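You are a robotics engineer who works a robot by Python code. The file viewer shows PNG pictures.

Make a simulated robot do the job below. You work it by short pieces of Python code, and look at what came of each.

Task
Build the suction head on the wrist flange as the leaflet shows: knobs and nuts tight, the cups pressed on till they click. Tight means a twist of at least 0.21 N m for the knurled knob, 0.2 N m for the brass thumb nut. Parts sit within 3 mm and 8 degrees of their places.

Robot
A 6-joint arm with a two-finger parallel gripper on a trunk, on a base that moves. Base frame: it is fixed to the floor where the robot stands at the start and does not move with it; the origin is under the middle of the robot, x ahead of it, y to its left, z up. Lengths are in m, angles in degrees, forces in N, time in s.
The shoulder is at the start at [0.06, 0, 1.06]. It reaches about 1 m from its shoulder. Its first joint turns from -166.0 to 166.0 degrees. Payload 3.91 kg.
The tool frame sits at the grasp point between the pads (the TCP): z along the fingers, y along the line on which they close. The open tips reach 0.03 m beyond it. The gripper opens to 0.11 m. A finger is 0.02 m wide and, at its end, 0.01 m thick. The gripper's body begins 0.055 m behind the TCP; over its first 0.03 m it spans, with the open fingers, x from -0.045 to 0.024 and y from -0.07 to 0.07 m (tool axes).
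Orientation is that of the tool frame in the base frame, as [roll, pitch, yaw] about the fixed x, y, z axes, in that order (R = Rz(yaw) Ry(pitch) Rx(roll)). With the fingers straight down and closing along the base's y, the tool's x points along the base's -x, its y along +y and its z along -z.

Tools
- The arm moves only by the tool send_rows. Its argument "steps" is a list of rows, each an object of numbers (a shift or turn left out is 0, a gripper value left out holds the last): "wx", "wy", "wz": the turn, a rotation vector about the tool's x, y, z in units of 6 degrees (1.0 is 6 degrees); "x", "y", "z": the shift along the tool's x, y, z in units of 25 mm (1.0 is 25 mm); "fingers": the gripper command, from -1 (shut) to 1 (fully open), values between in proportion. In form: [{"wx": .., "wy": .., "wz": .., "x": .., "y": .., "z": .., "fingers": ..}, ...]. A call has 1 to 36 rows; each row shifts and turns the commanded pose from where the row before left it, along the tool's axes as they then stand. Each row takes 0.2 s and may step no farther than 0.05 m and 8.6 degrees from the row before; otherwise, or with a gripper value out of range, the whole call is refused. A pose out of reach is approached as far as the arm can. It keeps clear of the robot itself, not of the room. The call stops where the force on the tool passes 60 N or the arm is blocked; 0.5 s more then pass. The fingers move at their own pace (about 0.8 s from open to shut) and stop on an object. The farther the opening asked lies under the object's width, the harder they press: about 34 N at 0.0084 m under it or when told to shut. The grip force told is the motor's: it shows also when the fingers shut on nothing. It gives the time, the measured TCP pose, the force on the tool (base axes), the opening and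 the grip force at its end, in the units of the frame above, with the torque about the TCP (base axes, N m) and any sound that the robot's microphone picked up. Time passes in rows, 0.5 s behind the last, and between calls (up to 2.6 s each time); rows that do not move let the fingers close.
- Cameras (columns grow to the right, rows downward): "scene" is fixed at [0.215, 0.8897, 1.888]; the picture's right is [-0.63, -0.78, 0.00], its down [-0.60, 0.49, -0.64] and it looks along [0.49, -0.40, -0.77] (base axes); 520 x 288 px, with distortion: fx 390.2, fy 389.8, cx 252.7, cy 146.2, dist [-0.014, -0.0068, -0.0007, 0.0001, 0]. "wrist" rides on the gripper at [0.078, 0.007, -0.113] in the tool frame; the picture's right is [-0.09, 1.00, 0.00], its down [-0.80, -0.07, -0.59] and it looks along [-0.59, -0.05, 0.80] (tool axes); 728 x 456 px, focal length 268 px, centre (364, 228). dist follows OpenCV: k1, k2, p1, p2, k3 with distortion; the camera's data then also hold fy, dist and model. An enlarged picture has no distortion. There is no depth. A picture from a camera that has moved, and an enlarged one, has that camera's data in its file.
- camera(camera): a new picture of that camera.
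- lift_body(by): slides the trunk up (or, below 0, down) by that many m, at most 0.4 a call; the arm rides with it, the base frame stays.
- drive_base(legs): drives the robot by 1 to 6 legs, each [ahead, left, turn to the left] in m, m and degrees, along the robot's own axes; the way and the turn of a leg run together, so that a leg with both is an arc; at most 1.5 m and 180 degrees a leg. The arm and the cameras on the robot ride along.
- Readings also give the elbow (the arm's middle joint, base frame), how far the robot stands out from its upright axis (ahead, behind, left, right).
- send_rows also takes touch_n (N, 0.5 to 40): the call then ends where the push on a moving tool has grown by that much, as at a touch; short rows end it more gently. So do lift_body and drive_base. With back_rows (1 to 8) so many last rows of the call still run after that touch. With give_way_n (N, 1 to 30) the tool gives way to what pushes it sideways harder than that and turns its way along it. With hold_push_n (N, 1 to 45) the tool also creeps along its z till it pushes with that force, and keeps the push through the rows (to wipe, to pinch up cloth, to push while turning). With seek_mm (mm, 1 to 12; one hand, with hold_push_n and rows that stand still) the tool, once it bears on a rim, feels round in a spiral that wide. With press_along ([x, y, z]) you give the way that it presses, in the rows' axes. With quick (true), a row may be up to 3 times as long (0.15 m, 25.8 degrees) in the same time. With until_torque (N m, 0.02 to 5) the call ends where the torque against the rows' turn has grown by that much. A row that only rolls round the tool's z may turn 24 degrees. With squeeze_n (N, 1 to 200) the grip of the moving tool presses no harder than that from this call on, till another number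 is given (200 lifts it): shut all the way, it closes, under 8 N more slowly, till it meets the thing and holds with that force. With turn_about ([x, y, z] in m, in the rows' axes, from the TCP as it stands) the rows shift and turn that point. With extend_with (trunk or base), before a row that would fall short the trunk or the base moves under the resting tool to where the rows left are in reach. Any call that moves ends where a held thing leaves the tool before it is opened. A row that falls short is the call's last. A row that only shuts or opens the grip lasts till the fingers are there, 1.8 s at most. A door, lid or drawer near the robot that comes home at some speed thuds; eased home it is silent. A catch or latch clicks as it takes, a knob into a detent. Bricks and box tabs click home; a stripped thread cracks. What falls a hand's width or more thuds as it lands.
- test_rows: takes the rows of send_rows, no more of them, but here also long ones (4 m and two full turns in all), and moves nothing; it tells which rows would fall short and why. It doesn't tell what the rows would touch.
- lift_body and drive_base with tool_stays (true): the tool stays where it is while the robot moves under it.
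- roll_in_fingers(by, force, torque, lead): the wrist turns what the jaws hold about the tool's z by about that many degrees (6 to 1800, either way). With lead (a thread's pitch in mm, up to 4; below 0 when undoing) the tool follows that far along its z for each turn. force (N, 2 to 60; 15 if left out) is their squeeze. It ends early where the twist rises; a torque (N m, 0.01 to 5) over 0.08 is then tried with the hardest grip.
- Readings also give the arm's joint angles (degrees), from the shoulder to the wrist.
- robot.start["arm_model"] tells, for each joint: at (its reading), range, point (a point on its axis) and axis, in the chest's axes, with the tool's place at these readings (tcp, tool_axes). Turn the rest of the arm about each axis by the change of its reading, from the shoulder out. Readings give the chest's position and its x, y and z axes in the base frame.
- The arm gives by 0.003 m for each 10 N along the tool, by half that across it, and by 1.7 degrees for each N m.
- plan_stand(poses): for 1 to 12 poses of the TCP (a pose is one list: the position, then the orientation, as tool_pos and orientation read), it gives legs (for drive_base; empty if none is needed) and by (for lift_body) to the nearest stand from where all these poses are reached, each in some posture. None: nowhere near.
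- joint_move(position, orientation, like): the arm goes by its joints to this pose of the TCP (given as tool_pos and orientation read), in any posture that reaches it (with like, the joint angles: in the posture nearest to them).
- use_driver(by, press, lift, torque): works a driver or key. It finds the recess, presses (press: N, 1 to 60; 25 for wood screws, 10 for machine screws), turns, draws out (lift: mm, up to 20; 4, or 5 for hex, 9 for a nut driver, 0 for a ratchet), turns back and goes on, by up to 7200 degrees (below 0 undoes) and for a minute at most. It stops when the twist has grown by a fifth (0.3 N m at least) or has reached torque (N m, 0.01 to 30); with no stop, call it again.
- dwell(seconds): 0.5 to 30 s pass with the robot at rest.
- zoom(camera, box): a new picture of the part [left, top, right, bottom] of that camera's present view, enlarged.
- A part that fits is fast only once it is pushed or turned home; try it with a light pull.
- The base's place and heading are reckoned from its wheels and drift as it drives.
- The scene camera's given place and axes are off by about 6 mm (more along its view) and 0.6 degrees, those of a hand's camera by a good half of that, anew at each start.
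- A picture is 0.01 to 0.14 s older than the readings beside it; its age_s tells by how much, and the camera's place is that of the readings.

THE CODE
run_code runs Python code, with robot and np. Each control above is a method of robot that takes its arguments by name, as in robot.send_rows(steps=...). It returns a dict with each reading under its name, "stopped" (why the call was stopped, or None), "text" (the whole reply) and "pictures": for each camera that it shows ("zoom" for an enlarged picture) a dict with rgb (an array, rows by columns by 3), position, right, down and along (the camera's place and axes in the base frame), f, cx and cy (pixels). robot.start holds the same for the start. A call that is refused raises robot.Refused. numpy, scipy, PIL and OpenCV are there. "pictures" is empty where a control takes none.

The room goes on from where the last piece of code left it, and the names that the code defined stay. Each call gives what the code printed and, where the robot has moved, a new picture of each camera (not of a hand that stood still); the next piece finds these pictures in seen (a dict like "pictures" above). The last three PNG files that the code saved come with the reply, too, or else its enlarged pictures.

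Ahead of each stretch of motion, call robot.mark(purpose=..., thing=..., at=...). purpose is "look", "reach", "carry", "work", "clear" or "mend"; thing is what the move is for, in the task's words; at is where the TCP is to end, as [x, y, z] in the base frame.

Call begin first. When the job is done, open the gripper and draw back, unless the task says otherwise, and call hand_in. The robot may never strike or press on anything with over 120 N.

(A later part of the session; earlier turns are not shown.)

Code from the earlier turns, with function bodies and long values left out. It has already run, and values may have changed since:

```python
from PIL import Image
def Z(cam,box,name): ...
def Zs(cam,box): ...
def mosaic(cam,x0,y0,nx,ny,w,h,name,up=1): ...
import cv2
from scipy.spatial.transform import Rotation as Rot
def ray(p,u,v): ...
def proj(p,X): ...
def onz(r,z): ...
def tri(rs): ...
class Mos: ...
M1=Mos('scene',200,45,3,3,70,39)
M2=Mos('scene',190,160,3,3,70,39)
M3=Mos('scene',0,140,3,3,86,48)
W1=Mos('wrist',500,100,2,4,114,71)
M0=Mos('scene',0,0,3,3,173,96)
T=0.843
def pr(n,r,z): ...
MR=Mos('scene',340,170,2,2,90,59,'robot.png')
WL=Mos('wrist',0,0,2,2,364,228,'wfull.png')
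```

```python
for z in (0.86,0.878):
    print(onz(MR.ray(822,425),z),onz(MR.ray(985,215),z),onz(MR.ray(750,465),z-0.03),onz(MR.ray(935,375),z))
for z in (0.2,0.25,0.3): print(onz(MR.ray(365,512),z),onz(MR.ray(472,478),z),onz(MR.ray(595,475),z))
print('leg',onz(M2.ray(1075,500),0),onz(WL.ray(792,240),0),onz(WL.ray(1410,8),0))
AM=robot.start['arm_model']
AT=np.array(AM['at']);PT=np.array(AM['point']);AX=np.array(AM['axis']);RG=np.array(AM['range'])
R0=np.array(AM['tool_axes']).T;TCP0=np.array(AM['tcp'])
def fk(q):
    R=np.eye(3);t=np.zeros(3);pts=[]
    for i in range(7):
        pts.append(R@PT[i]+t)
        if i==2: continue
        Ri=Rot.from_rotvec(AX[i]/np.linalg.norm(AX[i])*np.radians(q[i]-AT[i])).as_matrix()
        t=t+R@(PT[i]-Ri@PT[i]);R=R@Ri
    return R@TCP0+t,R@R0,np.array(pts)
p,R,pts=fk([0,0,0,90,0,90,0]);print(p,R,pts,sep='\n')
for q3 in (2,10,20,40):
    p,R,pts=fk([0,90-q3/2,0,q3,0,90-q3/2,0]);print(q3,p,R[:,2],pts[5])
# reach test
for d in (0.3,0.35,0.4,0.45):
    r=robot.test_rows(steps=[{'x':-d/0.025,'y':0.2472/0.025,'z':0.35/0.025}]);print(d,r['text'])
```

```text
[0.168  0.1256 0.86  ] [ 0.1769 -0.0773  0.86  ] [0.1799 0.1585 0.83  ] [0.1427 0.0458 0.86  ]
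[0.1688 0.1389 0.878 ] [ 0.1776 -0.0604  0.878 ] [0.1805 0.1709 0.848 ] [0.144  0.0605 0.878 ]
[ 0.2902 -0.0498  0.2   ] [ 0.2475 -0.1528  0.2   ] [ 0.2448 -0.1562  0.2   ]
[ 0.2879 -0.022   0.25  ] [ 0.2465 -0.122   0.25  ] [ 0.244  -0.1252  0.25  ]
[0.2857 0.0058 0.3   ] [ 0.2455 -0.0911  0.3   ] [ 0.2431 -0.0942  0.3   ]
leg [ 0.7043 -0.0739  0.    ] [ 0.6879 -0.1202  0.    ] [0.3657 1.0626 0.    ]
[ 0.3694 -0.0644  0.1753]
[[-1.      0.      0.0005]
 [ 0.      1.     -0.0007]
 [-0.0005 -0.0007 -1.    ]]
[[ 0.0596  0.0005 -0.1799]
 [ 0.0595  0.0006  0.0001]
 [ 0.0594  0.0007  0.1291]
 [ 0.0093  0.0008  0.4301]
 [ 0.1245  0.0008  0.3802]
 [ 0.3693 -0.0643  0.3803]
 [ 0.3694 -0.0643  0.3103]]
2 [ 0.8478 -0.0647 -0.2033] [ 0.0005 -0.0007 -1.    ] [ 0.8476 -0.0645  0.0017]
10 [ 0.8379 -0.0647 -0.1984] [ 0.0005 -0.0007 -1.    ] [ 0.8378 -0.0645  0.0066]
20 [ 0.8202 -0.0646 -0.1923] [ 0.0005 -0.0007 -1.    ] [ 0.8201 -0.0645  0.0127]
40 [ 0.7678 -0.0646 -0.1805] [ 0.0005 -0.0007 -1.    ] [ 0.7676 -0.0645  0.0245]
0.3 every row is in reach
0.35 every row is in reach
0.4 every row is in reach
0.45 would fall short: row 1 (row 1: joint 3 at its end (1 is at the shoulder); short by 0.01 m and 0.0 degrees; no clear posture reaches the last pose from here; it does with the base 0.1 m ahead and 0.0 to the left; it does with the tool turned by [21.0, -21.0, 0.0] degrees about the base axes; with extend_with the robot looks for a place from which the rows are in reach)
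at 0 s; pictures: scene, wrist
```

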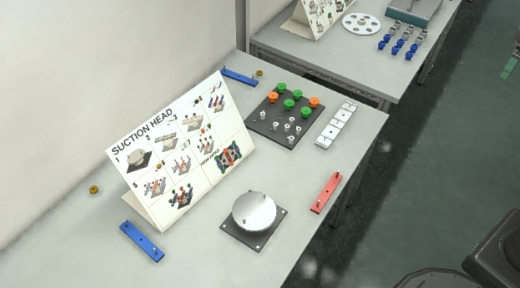

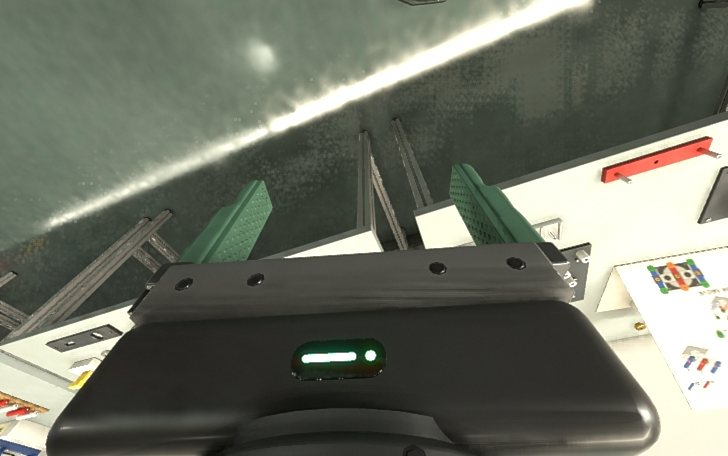

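```python
from scipy.optimize import least_squares
TH=np.radians(16.9); EA=np.array([np.cos(TH),np.sin(TH),0]); EL=np.array([-np.sin(TH),np.cos(TH),0]); EZ=np.array([0,0,1.])
def al(X): X=np.asarray(X); return np.array([X@EA,X@EL,X[2]])
def xy(a,l,z): return a*EA+l*EL+z*EZ
def Rd(yaw): return Rot.from_euler('xyz',[180,0,yaw],degrees=True).as_matrix()
def ik(p,R,q0,):
    idx=[0,1,3,4,5,6]
    def full(x):
        q=np.zeros(7);q[idx]=x;return q
    def f(x):
        pp,RR,_=fk(full(x));return np.r_[pp-p,0.2*Rot.from_matrix(RR@R.T).as_rotvec()]
    s=least_squares(f,np.clip(np.array(q0,float)[idx],RG[idx,0]+.01,RG[idx,1]-.01),bounds=(RG[idx,0],RG[idx,1]))
    return full(s.x),np.linalg.norm(s.fun)
for r in (0.18,0.2,0.22,0.25,0.3,0.5,0.7,0.75,0.78):
    print(r,*ik(np.array([0.06+r,0,0.875-1.058]),Rd(180),AT))
for r in (0.2,0.24,0.28):
    t=robot.test_rows(steps=[{'x':-(0.06+r*.8-0.408)/0.025,'y':(0.2472+r*.6)/0.025,'z':0.0},{'z':0.3435/0.025}]);print(r,t['text'])
print(al(onz(M2.ray(1075,500),0)),al(onz(WL.ray(792,240),0)))
```

```text
0.18 [-20.9389  34.1534   0.     142.8037   0.7925   3.0603  20.1532] 1.8255261517120332e-12
0.2 [-18.767   33.8025   0.     139.4996   0.3596   6.7166  18.4155] 2.8405768456217675e-13
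0.22 [-17.0093  33.8485   0.     136.2069   0.2419   9.9645  16.7766] 1.4257505526131567e-11
0.25 [-14.9206  34.4257   0.     131.3179   0.1687  14.2779  14.7626] 2.0071988488564446e-09
0.3 [-12.3938  36.246    0.     123.2047   0.1176  20.5725  12.2889] 8.406636270741955e-13
0.5 [-7.4038 48.752   0.     88.8242  0.061  42.4503  7.3628] 5.48922626352185e-10
0.7 [-5.2829 68.6953  0.     43.3106  0.0449 68.022   5.268 ] 1.2037003332569884e-08
0.75 [-4.9301 76.6638  0.     25.7605  0.0427 77.6039  4.9219] 6.731922774789659e-13
0.78 [-4.7402 83.7948  0.     10.1473  0.0418 86.0862  4.7375] 2.8728928390694954e-11
0.2 would fall short: row 1, 2 (row 1: the arm would meet the robot's body; short by 0.185 m and 0.0 degrees; another posture of the arm reaches the last pose; with extend_with the robot looks for a place from which the rows are in reach)
0.24 would fall short: row 1, 2 (row 1: the arm would meet the robot's body; short by 0.143 m and 0.0 degrees; another posture of the arm reaches the last pose; with extend_with the robot looks for a place from which the rows are in reach)
0.28 every row is in reach
[ 0.6524 -0.2754  0.    ] [ 0.6232 -0.315   0.    ]
at 0 s; pictures: scene, wrist
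```

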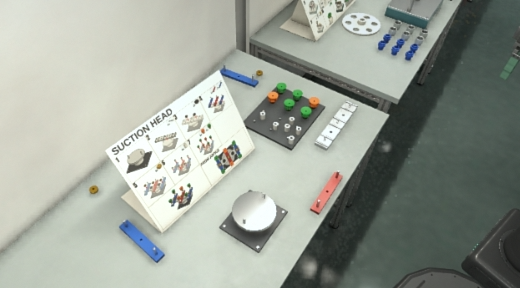

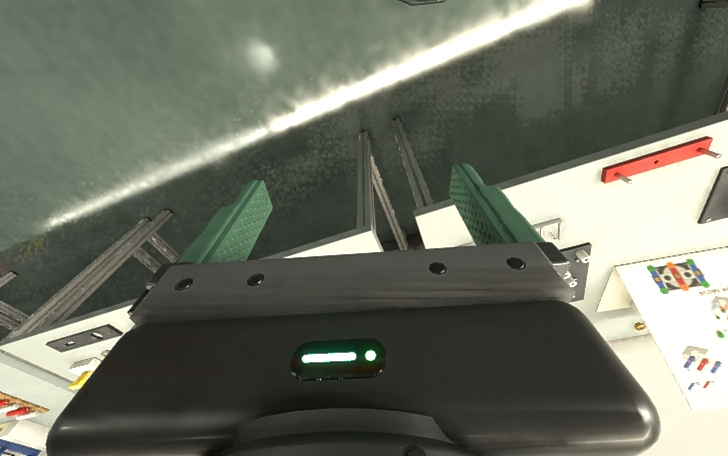

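```python
from scipy.interpolate import CubicSpline
from scipy.spatial.transform import Slerp
S=robot.start
LOG=[]
def upd(r,show=True):
    global S
    S=r;LOG.append({k:v for k,v in r.items() if k!='pictures'})
    if show:
        print('t',r['t'],'stop',r['stopped'],'pos',r['tool_pos'],'ori',r['orientation'],'F',r['wrist_force'],'Tq',r['ft_torque'],'gap',r['finger_gap'],r['finger_force'],'q',r['joint angles'])
        known=('t:','tool_pos','orientation','wrist_force','ft_torque','finger_gap','finger_force','joint angles','elbow','trunk travel','robot x','stands out','chest')
        for l in r['text'].split('\n'):
            if not l.startswith(known): print('  >',l)
    return r
def pose(r=None):
    r=r or S
    return np.array(r['tool_pos'],float),Rot.from_euler('xyz',r['orientation'],degrees=True).as_matrix()
def fg(w): return float(np.clip(w/0.11*2-1,-1,1))
def mkrows(Ps,Rs,F=None):
    rows=[]
    for i in range(1,len(Ps)):
        d=Rs[i-1].T@(Ps[i]-Ps[i-1])/0.025
        w=np.degrees(Rot.from_matrix(Rs[i-1].T@Rs[i]).as_rotvec())/6
        row=dict(x=float(d[0]),y=float(d[1]),z=float(d[2]),wx=float(w[0]),wy=float(w[1]),wz=float(w[2]))
        if F is not None and F[i] is not None: row['fingers']=float(F[i])
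        rows.append(row)
    return rows
def path(wps,v=0.04,w=7.5,grip=None,gfrom=0.0,blend=0.04,start=None,nmin=2):
    """wps: list of (pos,R or None). Corners are rounded; speed eases in and out."""
    p0,R0_=start or pose()
    P=[p0];Rr=[R0_]
    for p,R in wps:
        P.append(np.array(p,float));Rr.append(Rr[-1] if R is None else R)
    P=np.array(P)
    seg=[max(np.linalg.norm(P[i+1]-P[i])/v,np.degrees(Rot.from_matrix(Rr[i].T@Rr[i+1]).magnitude())/w,1e-6) for i in range(len(P)-1)]
    s=np.r_[0,np.cumsum(seg)];L=s[-1]
    sl=Slerp(s,Rot.from_matrix(np.array(Rr)))
    def lin(u): return np.array([np.interp(u,s,P[:,k]) for k in range(3)])
    def at(u):
        for i in range(1,len(P)-1):
            b=min(blend/v,seg[i-1]/2,seg[i]/2)
            if abs(u-s[i])<b:
                t=(u-s[i]+b)/(2*b)
                return (1-t)**2*lin(s[i]-b)+2*t*(1-t)*P[i]+t*t*lin(s[i]+b)
        return lin(u)
    n=max(nmin,int(np.ceil(L+1.3)))
    wt=np.ones(n)
    if n>=4: wt[0]=.5;wt[-1]=.35;wt[-2]=.85
    elif n>=2: wt[-1]=.6
    us=np.clip(np.r_[0,np.cumsum(wt)/wt.sum()*L],0,L)
    Ps=[at(u) for u in us];Rs=list(sl(us).as_matrix())
    F=None
    if grip is not None: F=[fg(grip) if i>gfrom*n else None for i in range(n+1)]
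    return mkrows(Ps,Rs,F)
def go(wps,test=True,kw={},**k):
    rows=path(wps,**k)
    if test and len(rows)<=36:
        t=robot.test_rows(steps=rows)
        if 'every row is in reach' not in t['text']:
            print(t['text']);raise RuntimeError('short')
    for i in range(0,len(rows),36):
        r=upd(robot.send_rows(steps=rows[i:i+36],**kw),show=(i+36>=len(rows)))
        if r['stopped']: print('STOPPED',r['stopped']);break
    return r
def drive_to(x,y,h,**kw):
    x0,y0,h0=S['robot x, y, heading'];th=np.radians(h-h0)
    d=Rot.from_euler('z',-h0,degrees=True).apply([x-x0,y-y0,0])[:2]
    if abs(th)>1e-4:
        V=np.array([[np.sin(th),-(1-np.cos(th))],[1-np.cos(th),np.sin(th)]])/th
        d=np.linalg.solve(V,d)
    r=upd(robot.drive_base(legs=[[float(d[0]),float(d[1]),float(h-h0)]],**kw))
    print(r['robot x, y, heading'],r['chest position']);return r
B=xy(0.37,-0.02,0)
robot.mark(purpose='reach',thing='beam',at=[0.765,0.05,0.875])
r=drive_to(B[0],B[1],16.9)
```

```text
t 2.7 stop None pos [0.8164, -0.0358, 1.2202] ori [179.9, 0.0, -163.6] F [0.0, 0.8, -0.1] Tq [0.0, -0.01, -0.02] gap 0.11 0.1 q [26.6, 15.1, 0.0, 77.0, 0.0, 87.9, -26.6]
[0.3544, 0.0875, 16.4] [0.3552, 0.0864, 1.0598]
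at 3 s; pictures: scene, wrist
```

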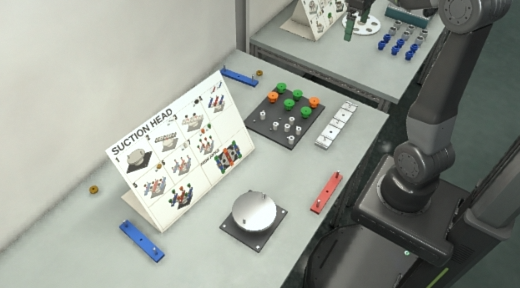

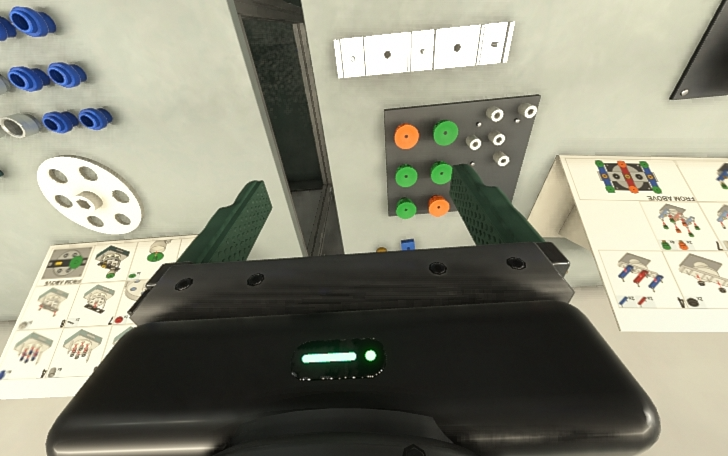

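```python
CAM={'wrist':(728,456,268.,364.,228.),'scene':(520,288,390.2,252.7,146.2)}
def cap(cam,box=None,k=2,name=None):
    W,H,f,cx,cy=CAM[cam]
    box=box or [0,0,W,H]
    x0,y0,x1,y1=[float(b) for b in box]
    x0=max(x0,0);y0=max(y0,0);x1=min(x1,W);y1=min(y1,H)
    tw,th=W/k,H/k
    nx=max(1,int(np.ceil((x1-x0)/(tw*.97)-0.04)));ny=max(1,int(np.ceil((y1-y0)/(th*.97)-0.04)))
    OW,OH=int((x1-x0)*k),int((y1-y0)*k)
    out=np.zeros((OH,OW,3),np.uint8);F=f*k;CX=(cx-x0)*k;CY=(cy-y0)*k
    for j in range(ny):
        for i in range(nx):
            ux=x0+(i+.5)*(x1-x0)/nx;uy=y0+(j+.5)*(y1-y0)/ny
            ux=np.clip(ux,tw/2,W-tw/2);uy=np.clip(uy,th/2,H-th/2)
            p=Zs(cam,[float(ux-tw/2),float(uy-th/2),float(ux+tw/2),float(uy+th/2)])
            s=F/p['f']
            M=np.array([[s,0,CX-s*p['cx']],[0,s,CY-s*p['cy']]])
            w=cv2.warpAffine(p['rgb'],M,(OW,OH),flags=cv2.INTER_CUBIC,borderMode=cv2.BORDER_REPLICATE)
            a,b=int(i*OW/nx),int((i+1)*OW/nx);c,d=int(j*OH/ny),int((j+1)*OH/ny)
            out[c:d,a:b]=w[c:d,a:b]
    q=dict(rgb=out,position=np.array(p['position']),right=np.array(p['right']),down=np.array(p['down']),along=np.array(p['along']),f=F,cx=CX,cy=CY,cam=cam,pose=pose())
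    if name: Image.fromarray(out).save(name)
    return q
V={}
V['a']=cap('wrist',[300,0,728,340],4,'va.png')
print({k:v for k,v in V['a'].items() if k!='rgb'})
```

```text
{'position': array([ 0.7402, -0.0508,  1.3314]), 'right': array([-0.1956,  0.9807,  0.0019]), 'down': array([0.7893, 0.1562, 0.5938]), 'along': array([ 0.5821,  0.1176, -0.8046]), 'f': 1072.0, 'cx': 256.0, 'cy': 912.0, 'cam': 'wrist', 'pose': (array([ 0.8164, -0.0358,  1.2202]), array([[-0.9593, -0.2823, -0.0005],
       [-0.2823,  0.9593,  0.0017],
       [-0.    ,  0.0017, -1.    ]]))}
at 3 s; pictures: va.png
```

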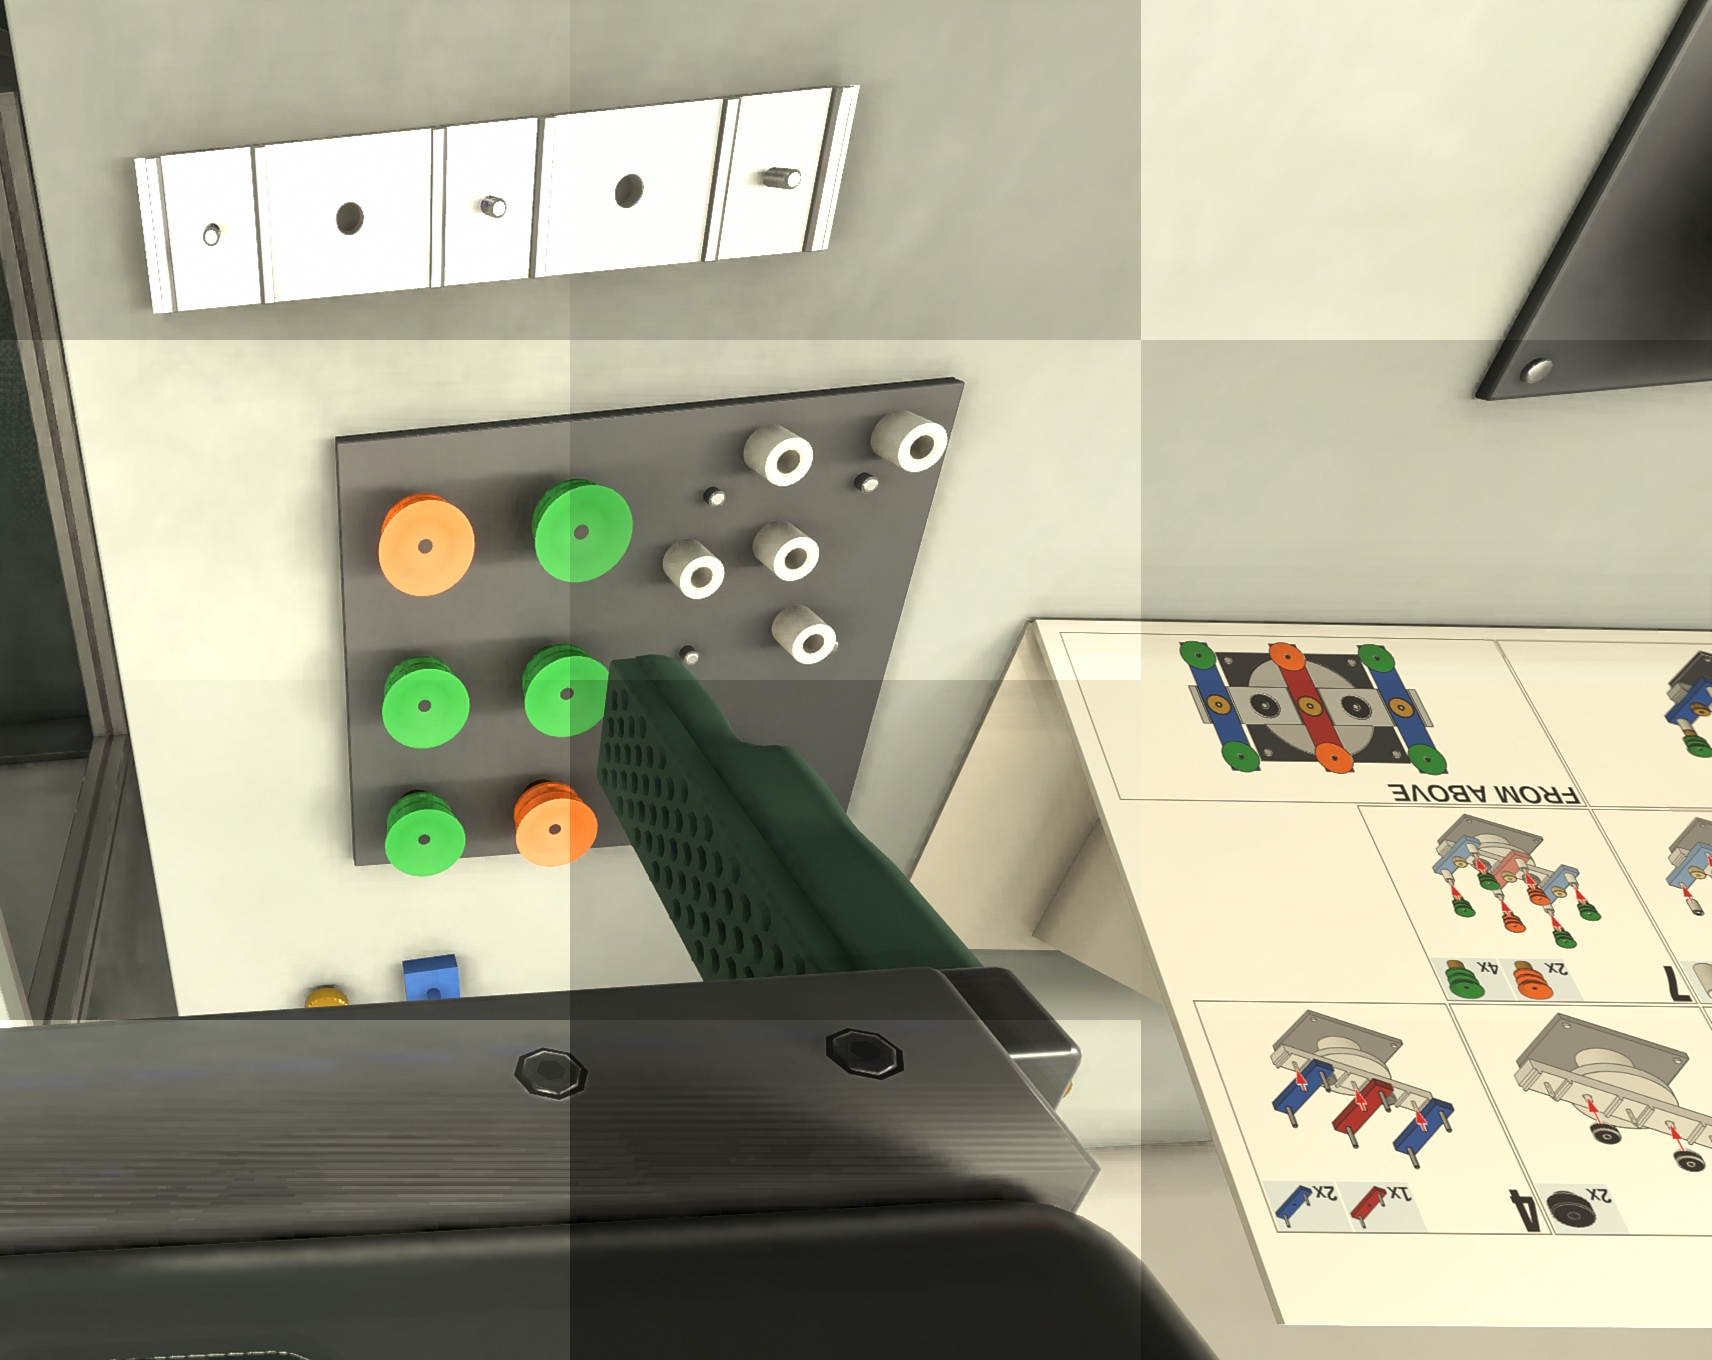

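```python
a=V['a']
h1=onz(ray(a,350,218),T+.012);h2=onz(ray(a,629,190),T+.012);print(h1,h2,(h1+h2)/2,np.degrees(np.arctan2(*(h2-h1)[[1,0]])))
print('nut3?',tri([ray(a,1050,1090),W1.ray(905,1466)]),onz(ray(a,1050,1090),T+.014))
print('wall',al(onz(ray(a,1150,1147),T)),al(onz(W1.ray(850,1522),T)))
c=(h1+h2)/2
r=go([([c[0],c[1],1.15],Rd(286.3))],grip=0.08)
V['b']=cap('wrist',None,2,'vb.png')
```

```text
[ 0.7618 -0.0097  0.855 ] [0.7333 0.0891 0.855 ] [0.7475 0.0397 0.855 ] 106.11802301871624
nut3? (array([1.1133, 0.5196, 0.8686]), [0.0006, 0.0006]) [1.1228 0.5349 0.857 ]
wall [1.3092 0.2848 0.843 ] [1.3153 0.1839 0.843 ]
t 5.7 stop None pos [0.7472, 0.0407, 1.1487] ori [179.9, -0.3, -73.8] F [-0.2, -1.0, -0.3] Tq [-0.04, -0.04, 0.0] gap 0.0799 0.0 q [15.7, 6.3, 0.0, 98.3, -0.4, 75.4, -105.6]
  > joints allow a turn about the tool's z of: [270.0, -60.0]
at 6 s; pictures: scene, wrist, vb.png
```

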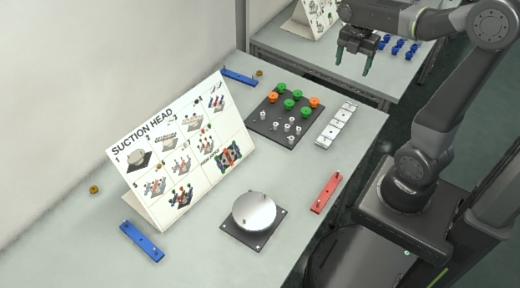

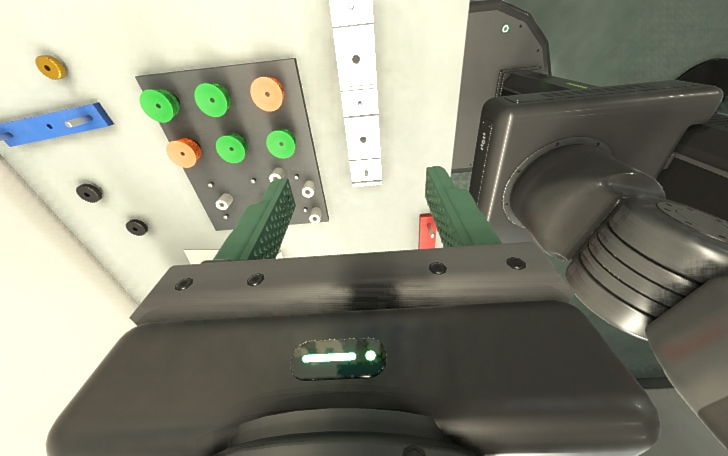

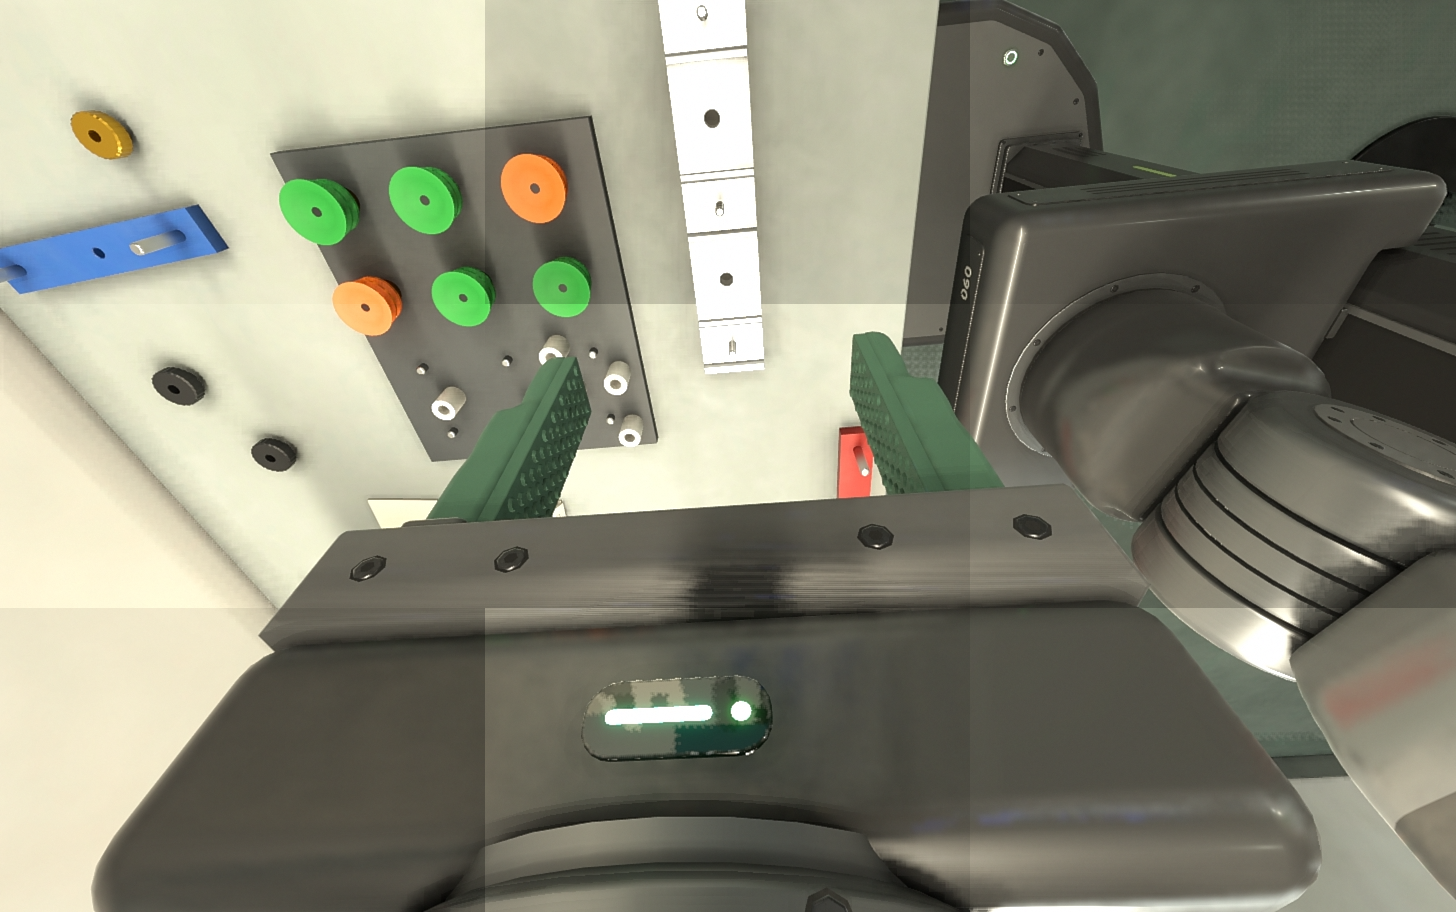

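```python
b=V['b']
for n,uv,z in [('knob1',(174,388),.014),('knob2',(270,458),.014),('nutR',(95,135),.014),('blueR',(98,253),.011),('edge',(940,2),0),('edge',(903,340),0),('wall',(10,320),0),('wall',(260,600),0),('leafbase',(368,499),0)]:
    print(n,al(onz(ray(b,*uv),T+z)))
print('trunk',al(onz(ray(b,985,250),0.85)),al(onz(ray(b,965,280),0.83)))
V['b4']=cap('wrist',[0,0,460,260],4,'vb4.png')
```

```text
knob1 [ 1.2107 -0.0808  0.857 ]
knob2 [ 1.1735 -0.0027  0.857 ]
nutR [ 1.1313 -0.2599  0.857 ]
blueR [ 1.1911 -0.1903  0.854 ]
edge [ 0.5893 -0.2744  0.843 ]
edge [ 0.5911 -0.0576  0.843 ]
wall [ 1.3165 -0.1465  0.843 ]
wall [1.3269 0.2043 0.843 ]
leafbase [1.1205 0.0651 0.843 ]
trunk [ 0.5393 -0.1273  0.85  ] [ 0.5423 -0.0988  0.83  ]
at 6 s; pictures: vb4.png
```

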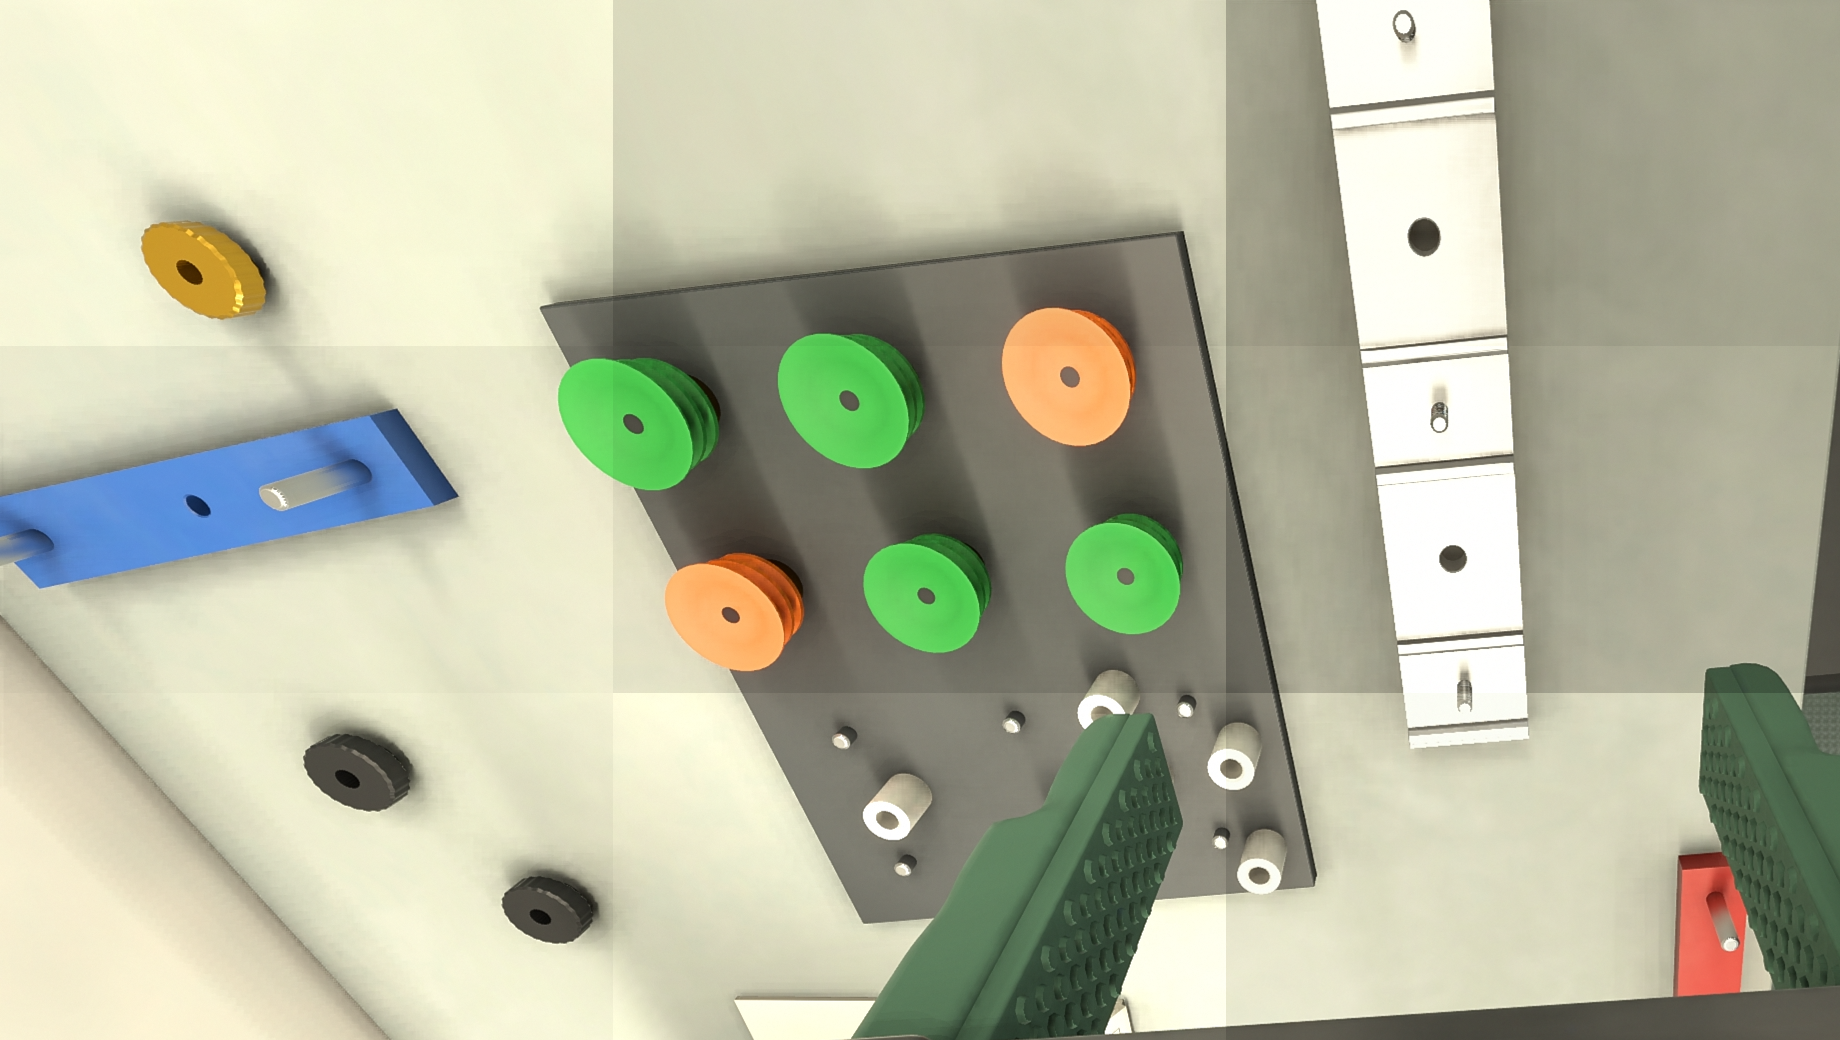

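```python
def blob(p,u,v,r=25,ret=False):
    im=p['rgb'].astype(float);u=int(round(u));v=int(round(v))
    x0,y0=max(u-r,0),max(v-r,0);pa=im[y0:v+r+1,x0:u+r+1]
    c=np.median(im[v-2:v+3,u-2:u+3].reshape(-1,3),0)
    bg=np.median(np.r_[pa[0],pa[-1],pa[:,0],pa[:,-1]],0)
    d=bg-c;t=((pa-c)@d)/(d@d)
    m=(t<0.55).astype(np.uint8)
    n,lab=cv2.connectedComponents(m);m=(lab==lab[v-y0,u-x0]).astype(np.uint8)
    cs,_=cv2.findContours(m,cv2.RETR_EXTERNAL,cv2.CHAIN_APPROX_NONE)
    cc=max(cs,key=len);(ex,ey),ax,an=cv2.fitEllipse(cc)
    if ret: return (ex+x0,ey+y0),ax
    return (ex+x0,ey+y0)
# nominal mount in the tool frame
def camM(p): return np.c_[p['right'],p['down'],p['along']]
Ms=[];ts=[]
for p in (V['a'],V['b'],dict(robot.start['pictures']['wrist'],pose=pose(robot.start))):
    tp,tR=p['pose'];Ms.append(tR.T@camM(p));ts.append(tR.T@(p['position']-tp))
MN=Rot.from_matrix(np.array(Ms)).mean().as_matrix();TN=np.mean(ts,0);print(np.array(ts),MN)
CAL=np.zeros(6)
def toolof(p):
    R=Rot.from_matrix(camM(p)@MN.T).as_matrix();return np.array(p['position'])-R@TN,R
def fix(p,cal=None,dp=None):
    cal=CAL if cal is None else cal
    tp,R=toolof(p)
    if dp is not None: tp=tp+dp[:3];R=Rot.from_rotvec(dp[3:]).as_matrix()@R
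    M=R@Rot.from_rotvec(cal[3:]).as_matrix()@MN
    q=dict(p);q.update(position=tp+R@(TN+cal[:3]),right=M[:,0],down=M[:,1],along=M[:,2]);return q
OBS=[]
def ob(view,name,u,v,r=0):
    if r: u,v=blob(V[view],u,v,r)
    OBS.append((view,name,u,v))
for n,ua,ub in [('cO1',(425,546),(1070,376)),('cG1',(581,532),(1125,576)),('cG2',(424,705),(849,400)),('cG3',(567,693),(926,596)),('cG4',(424,839),(633,423)),('cO2',(555,829),(731,615))]:
    ob('a',n,*ua,16);ob('b4',n,*ub,20)
for n,ua,ub in [('bh1',(350,218),(1424,236)),('bh2',(629,190),(1453,558))]:
    ob('a',n,*ua,26);ob('b4',n,*ub,30)
for n,ua,ub in [('bp1',(211,235),(1403,24)),('bp2',(497,208),(1439,424)),('bp3',(792,179),(1465,706)),('s1',(922,446),(1259,875)),('s2',(788,461),(1231,768)),('t1',(336,437),(1183,232)),('t2',(964,382),(1314,886)),('t3',(355,865),(540,308)),('blc',(457,965),(434,505))]:
    ob('a',n,*ua);ob('b4',n,*ub)
for n in dict.fromkeys(o[1] for o in OBS):
    X,e=tri([ray(V[o[0]],o[2],o[3]) for o in OBS if o[1]==n]);print(n,al(X),e)
V['bf']=cap('wrist',[230,150,520,280],6,'vf.png')
```

```text
[[ 0.0773  0.0073 -0.1112]
 [ 0.0781  0.007  -0.1127]
 [ 0.0783  0.006  -0.114 ]] [[-0.0874 -0.8017 -0.5913]
 [ 0.9962 -0.0703 -0.052 ]
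 [ 0.0001 -0.5936  0.8047]]
cO1 [ 0.6756 -0.2717  1.3874] [0.001, 0.001]
cG1 [ 0.8118 -0.1701  0.9821] [0.0024, 0.0024]
cG2 [ 0.828  -0.229   1.0579] [0.0006, 0.0006]
cG3 [ 0.8522 -0.1786  1.0111] [0.0011, 0.0011]
cG4 [ 0.9128 -0.2213  0.9956] [0.001, 0.001]
cO2 [ 0.9182 -0.1723  0.9879] [0.0001, 0.0001]
bh1 [ 0.736  -0.2208  0.7092] [0.0002, 0.0002]
bh2 [ 0.7329 -0.1108  0.8011] [0.0022, 0.0022]
bp1 [ 0.7336 -0.2881  0.7605] [0.0013, 0.0013]
bp2 [ 0.734  -0.1621  0.7883] [0.002, 0.002]
bp3 [ 0.7316 -0.068   0.8571] [0.0022, 0.0022]
s1 [ 0.8193 -0.0215  0.9009] [0.0025, 0.0025]
s2 [ 0.8181 -0.0738  0.9072] [0.0025, 0.0025]
t1 [ 0.9093 -0.2181  0.3902] [0.0014, 0.0014]
t2 [0.8043 0.0038 0.874 ] [0.0024, 0.0024]
t3 [ 0.9433 -0.2449  0.9646] [0.0018, 0.0018]
blc [ 1.0081 -0.2016  0.9556] [0.0012, 0.0012]
at 6 s; pictures: vf.png
```

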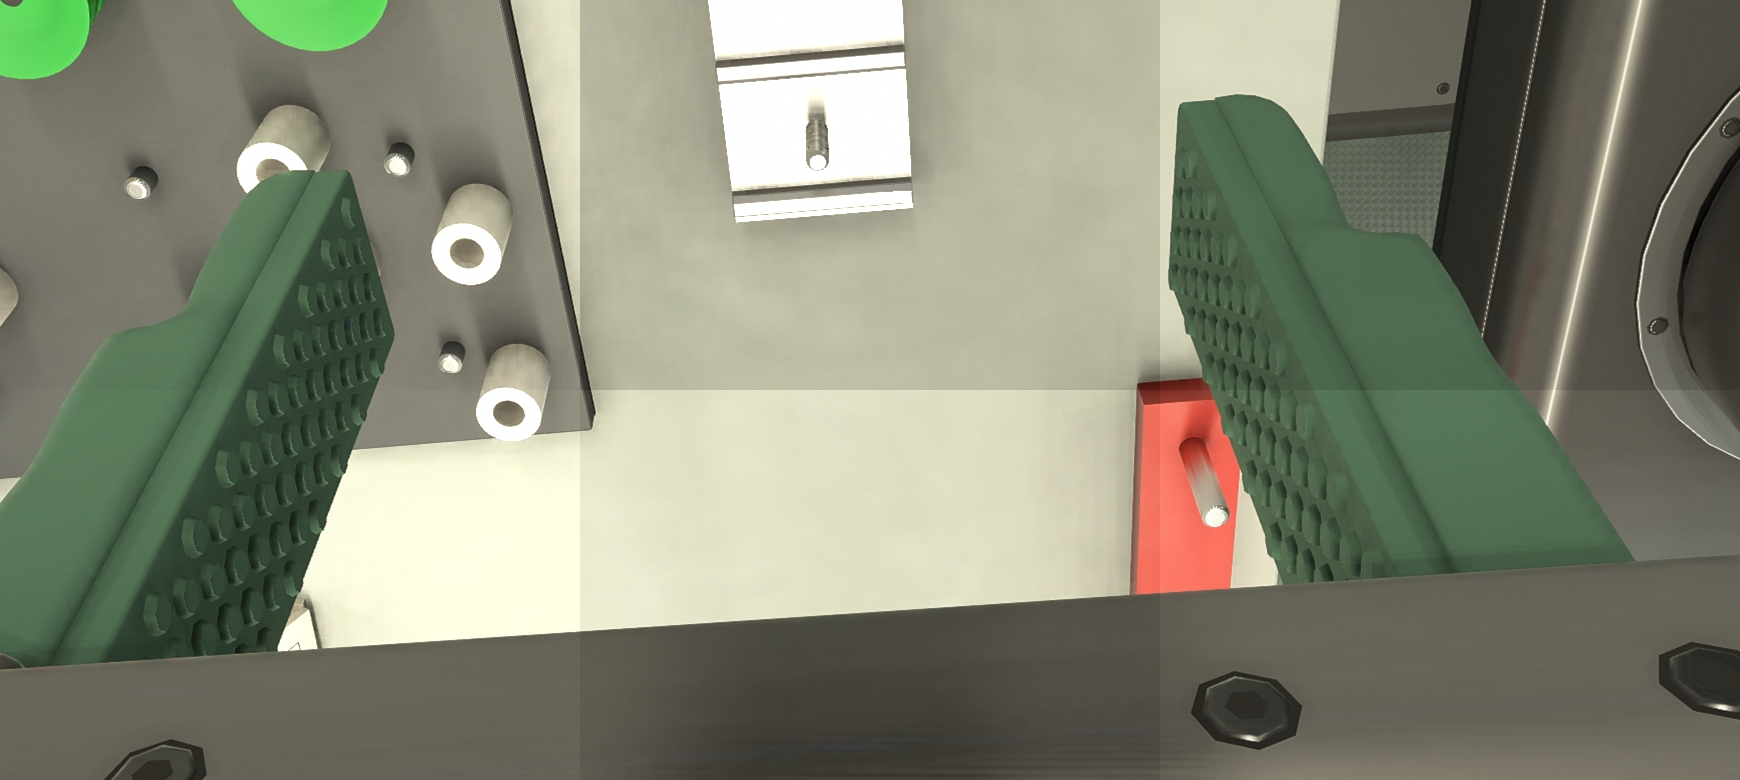

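```python
TN=np.array([0.078,0.007,-0.113])
def toolray(p,u,v,cal=None):
    cal=CAL if cal is None else cal
    d=Rot.from_rotvec(cal[3:]).as_matrix()@MN@np.array([(u-p['cx'])/p['f'],(v-p['cy'])/p['f'],1]);return TN+cal[:3],d/np.linalg.norm(d)
for uv in [(349,170),(394,336),(1179,103),(1169,284)]:
    print(onz(toolray(V['bf'],*uv),0.03))
for i in range(3):
    r=robot.camera(camera='wrist');print({k:v for k,v in r.items() if k not in('pictures','text')},r['pictures']['wrist']['position'])
print(toolof(V['b'])[0],Rot.from_matrix(toolof(V['b'])[1]).as_euler('xyz',degrees=True))
print(S['text'])
def fkw(r):
    p,R,pts=fk(r['joint angles']);C=np.array(r['chest axes']).T;return np.array(r['chest position'])+C@p,Rot.from_matrix(C@R).as_euler('xyz',degrees=True)
for L,p in zip(LOG,(V['a'],V['b'])): print(fkw(L),L['tool_pos'],toolof(p)[0])
```

```text
[ 0.0126 -0.0432  0.03  ]
[-0.0063 -0.0433  0.03  ]
[0.0126 0.0369 0.03  ]
[-0.0071  0.0369  0.03  ]
{'stopped': None, 'taken': ''} [ 0.7623 -0.0356  1.2618]
{'stopped': None, 'taken': ''} [ 0.7623 -0.0356  1.2618]
{'stopped': None, 'taken': ''} [ 0.7623 -0.0356  1.2618]
[0.7471 0.0404 1.1482] [179.8896  -0.4081 -73.6747]
t: 5.7
tool_pos: [0.7472, 0.0407, 1.1487]
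orientation: [179.9, -0.3, -73.8]
wrist_force: [-0.2, -1.0, -0.3]
ft_torque: [-0.04, -0.04, 0.0]
finger_gap: 0.0799
finger_force: 0.0
joint angles: [15.7, 6.3, 0.0, 98.3, -0.4, 75.4, -105.6]
elbow: [0.411, 0.1068, 1.4919]
joints allow a turn about the tool's z of: [270.0, -60.0]
trunk travel left (down, up): [-0.475, 0.065]
robot x, y, heading: [0.3545, 0.0876, 16.3]
stands out: [0.426, 0.28, 0.28, 0.28]
chest position: [0.3547, 0.0867, 1.0598]
chest axes: [[0.9596, 0.2815, -0.0002], [-0.2815, 0.9596, 0.0003], [0.0002, -0.0002, 1.0]]
(array([ 0.8155, -0.0354,  1.2199]), array([-179.9945,   -0.0073, -163.6509])) [0.8164, -0.0358, 1.2202] [ 0.817  -0.0354  1.2184]
(array([0.7458, 0.0413, 1.1493]), array([179.9157,  -0.3969, -73.6486])) [0.7472, 0.0407, 1.1487] [0.7471 0.0404 1.1482]
at 6 s; pictures: none, as the robot has not moved
```

```python
CAL=np.array([-0.0029,0.0032,0,0,0,0.])
def getob(view,name): 
    o=[o for o in OBS if o[0]==view and o[1]==name][0];return o[2],o[3]
for v in ('a','b4'):
  for z in (0.855,0.865):
    p=fix(V[v]);h1=onz(ray(p,*getob(v,'bh1')),z);h2=onz(ray(p,*getob(v,'bh2')),z)
    print(v,z,(h1+h2)/2,np.linalg.norm(h2-h1),np.degrees(np.arctan2(*(h2-h1)[[1,0]])))
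p=fix(V['b4']);h1=onz(ray(p,*getob('b4','bh1')),.86);h2=onz(ray(p,*getob('b4','bh2')),.86);c=(h1+h2)/2
r=go([([c[0],c[1],0.96],Rd(286.3))],grip=0.07)
V['c']=cap('wrist',[0,0,560,270],3,'vc.png')
```

```text
a 0.855 [0.7495 0.0434 0.855 ] 0.10301752081337963 106.0421438226183
a 0.865 [0.7494 0.0415 0.865 ] 0.10085513875225818 106.04214382261831
b4 0.855 [0.7483 0.0444 0.855 ] 0.10366583179528871 106.3291032247735
b4 0.865 [0.7485 0.0424 0.865 ] 0.10111741674112548 106.32910322477349
t 7.6 stop None pos [0.7471, 0.0428, 0.959] ori [-180.0, 0.0, -73.8] F [-0.6, -1.0, 0.4] Tq [0.03, -0.03, 0.02] gap 0.07 0.1 q [15.8, 25.0, 0.0, 114.4, 0.1, 40.5, -105.8]
  > joints allow a turn about the tool's z of: [280.0, -60.0]
at 8 s; pictures: scene, wrist, vc.png
```

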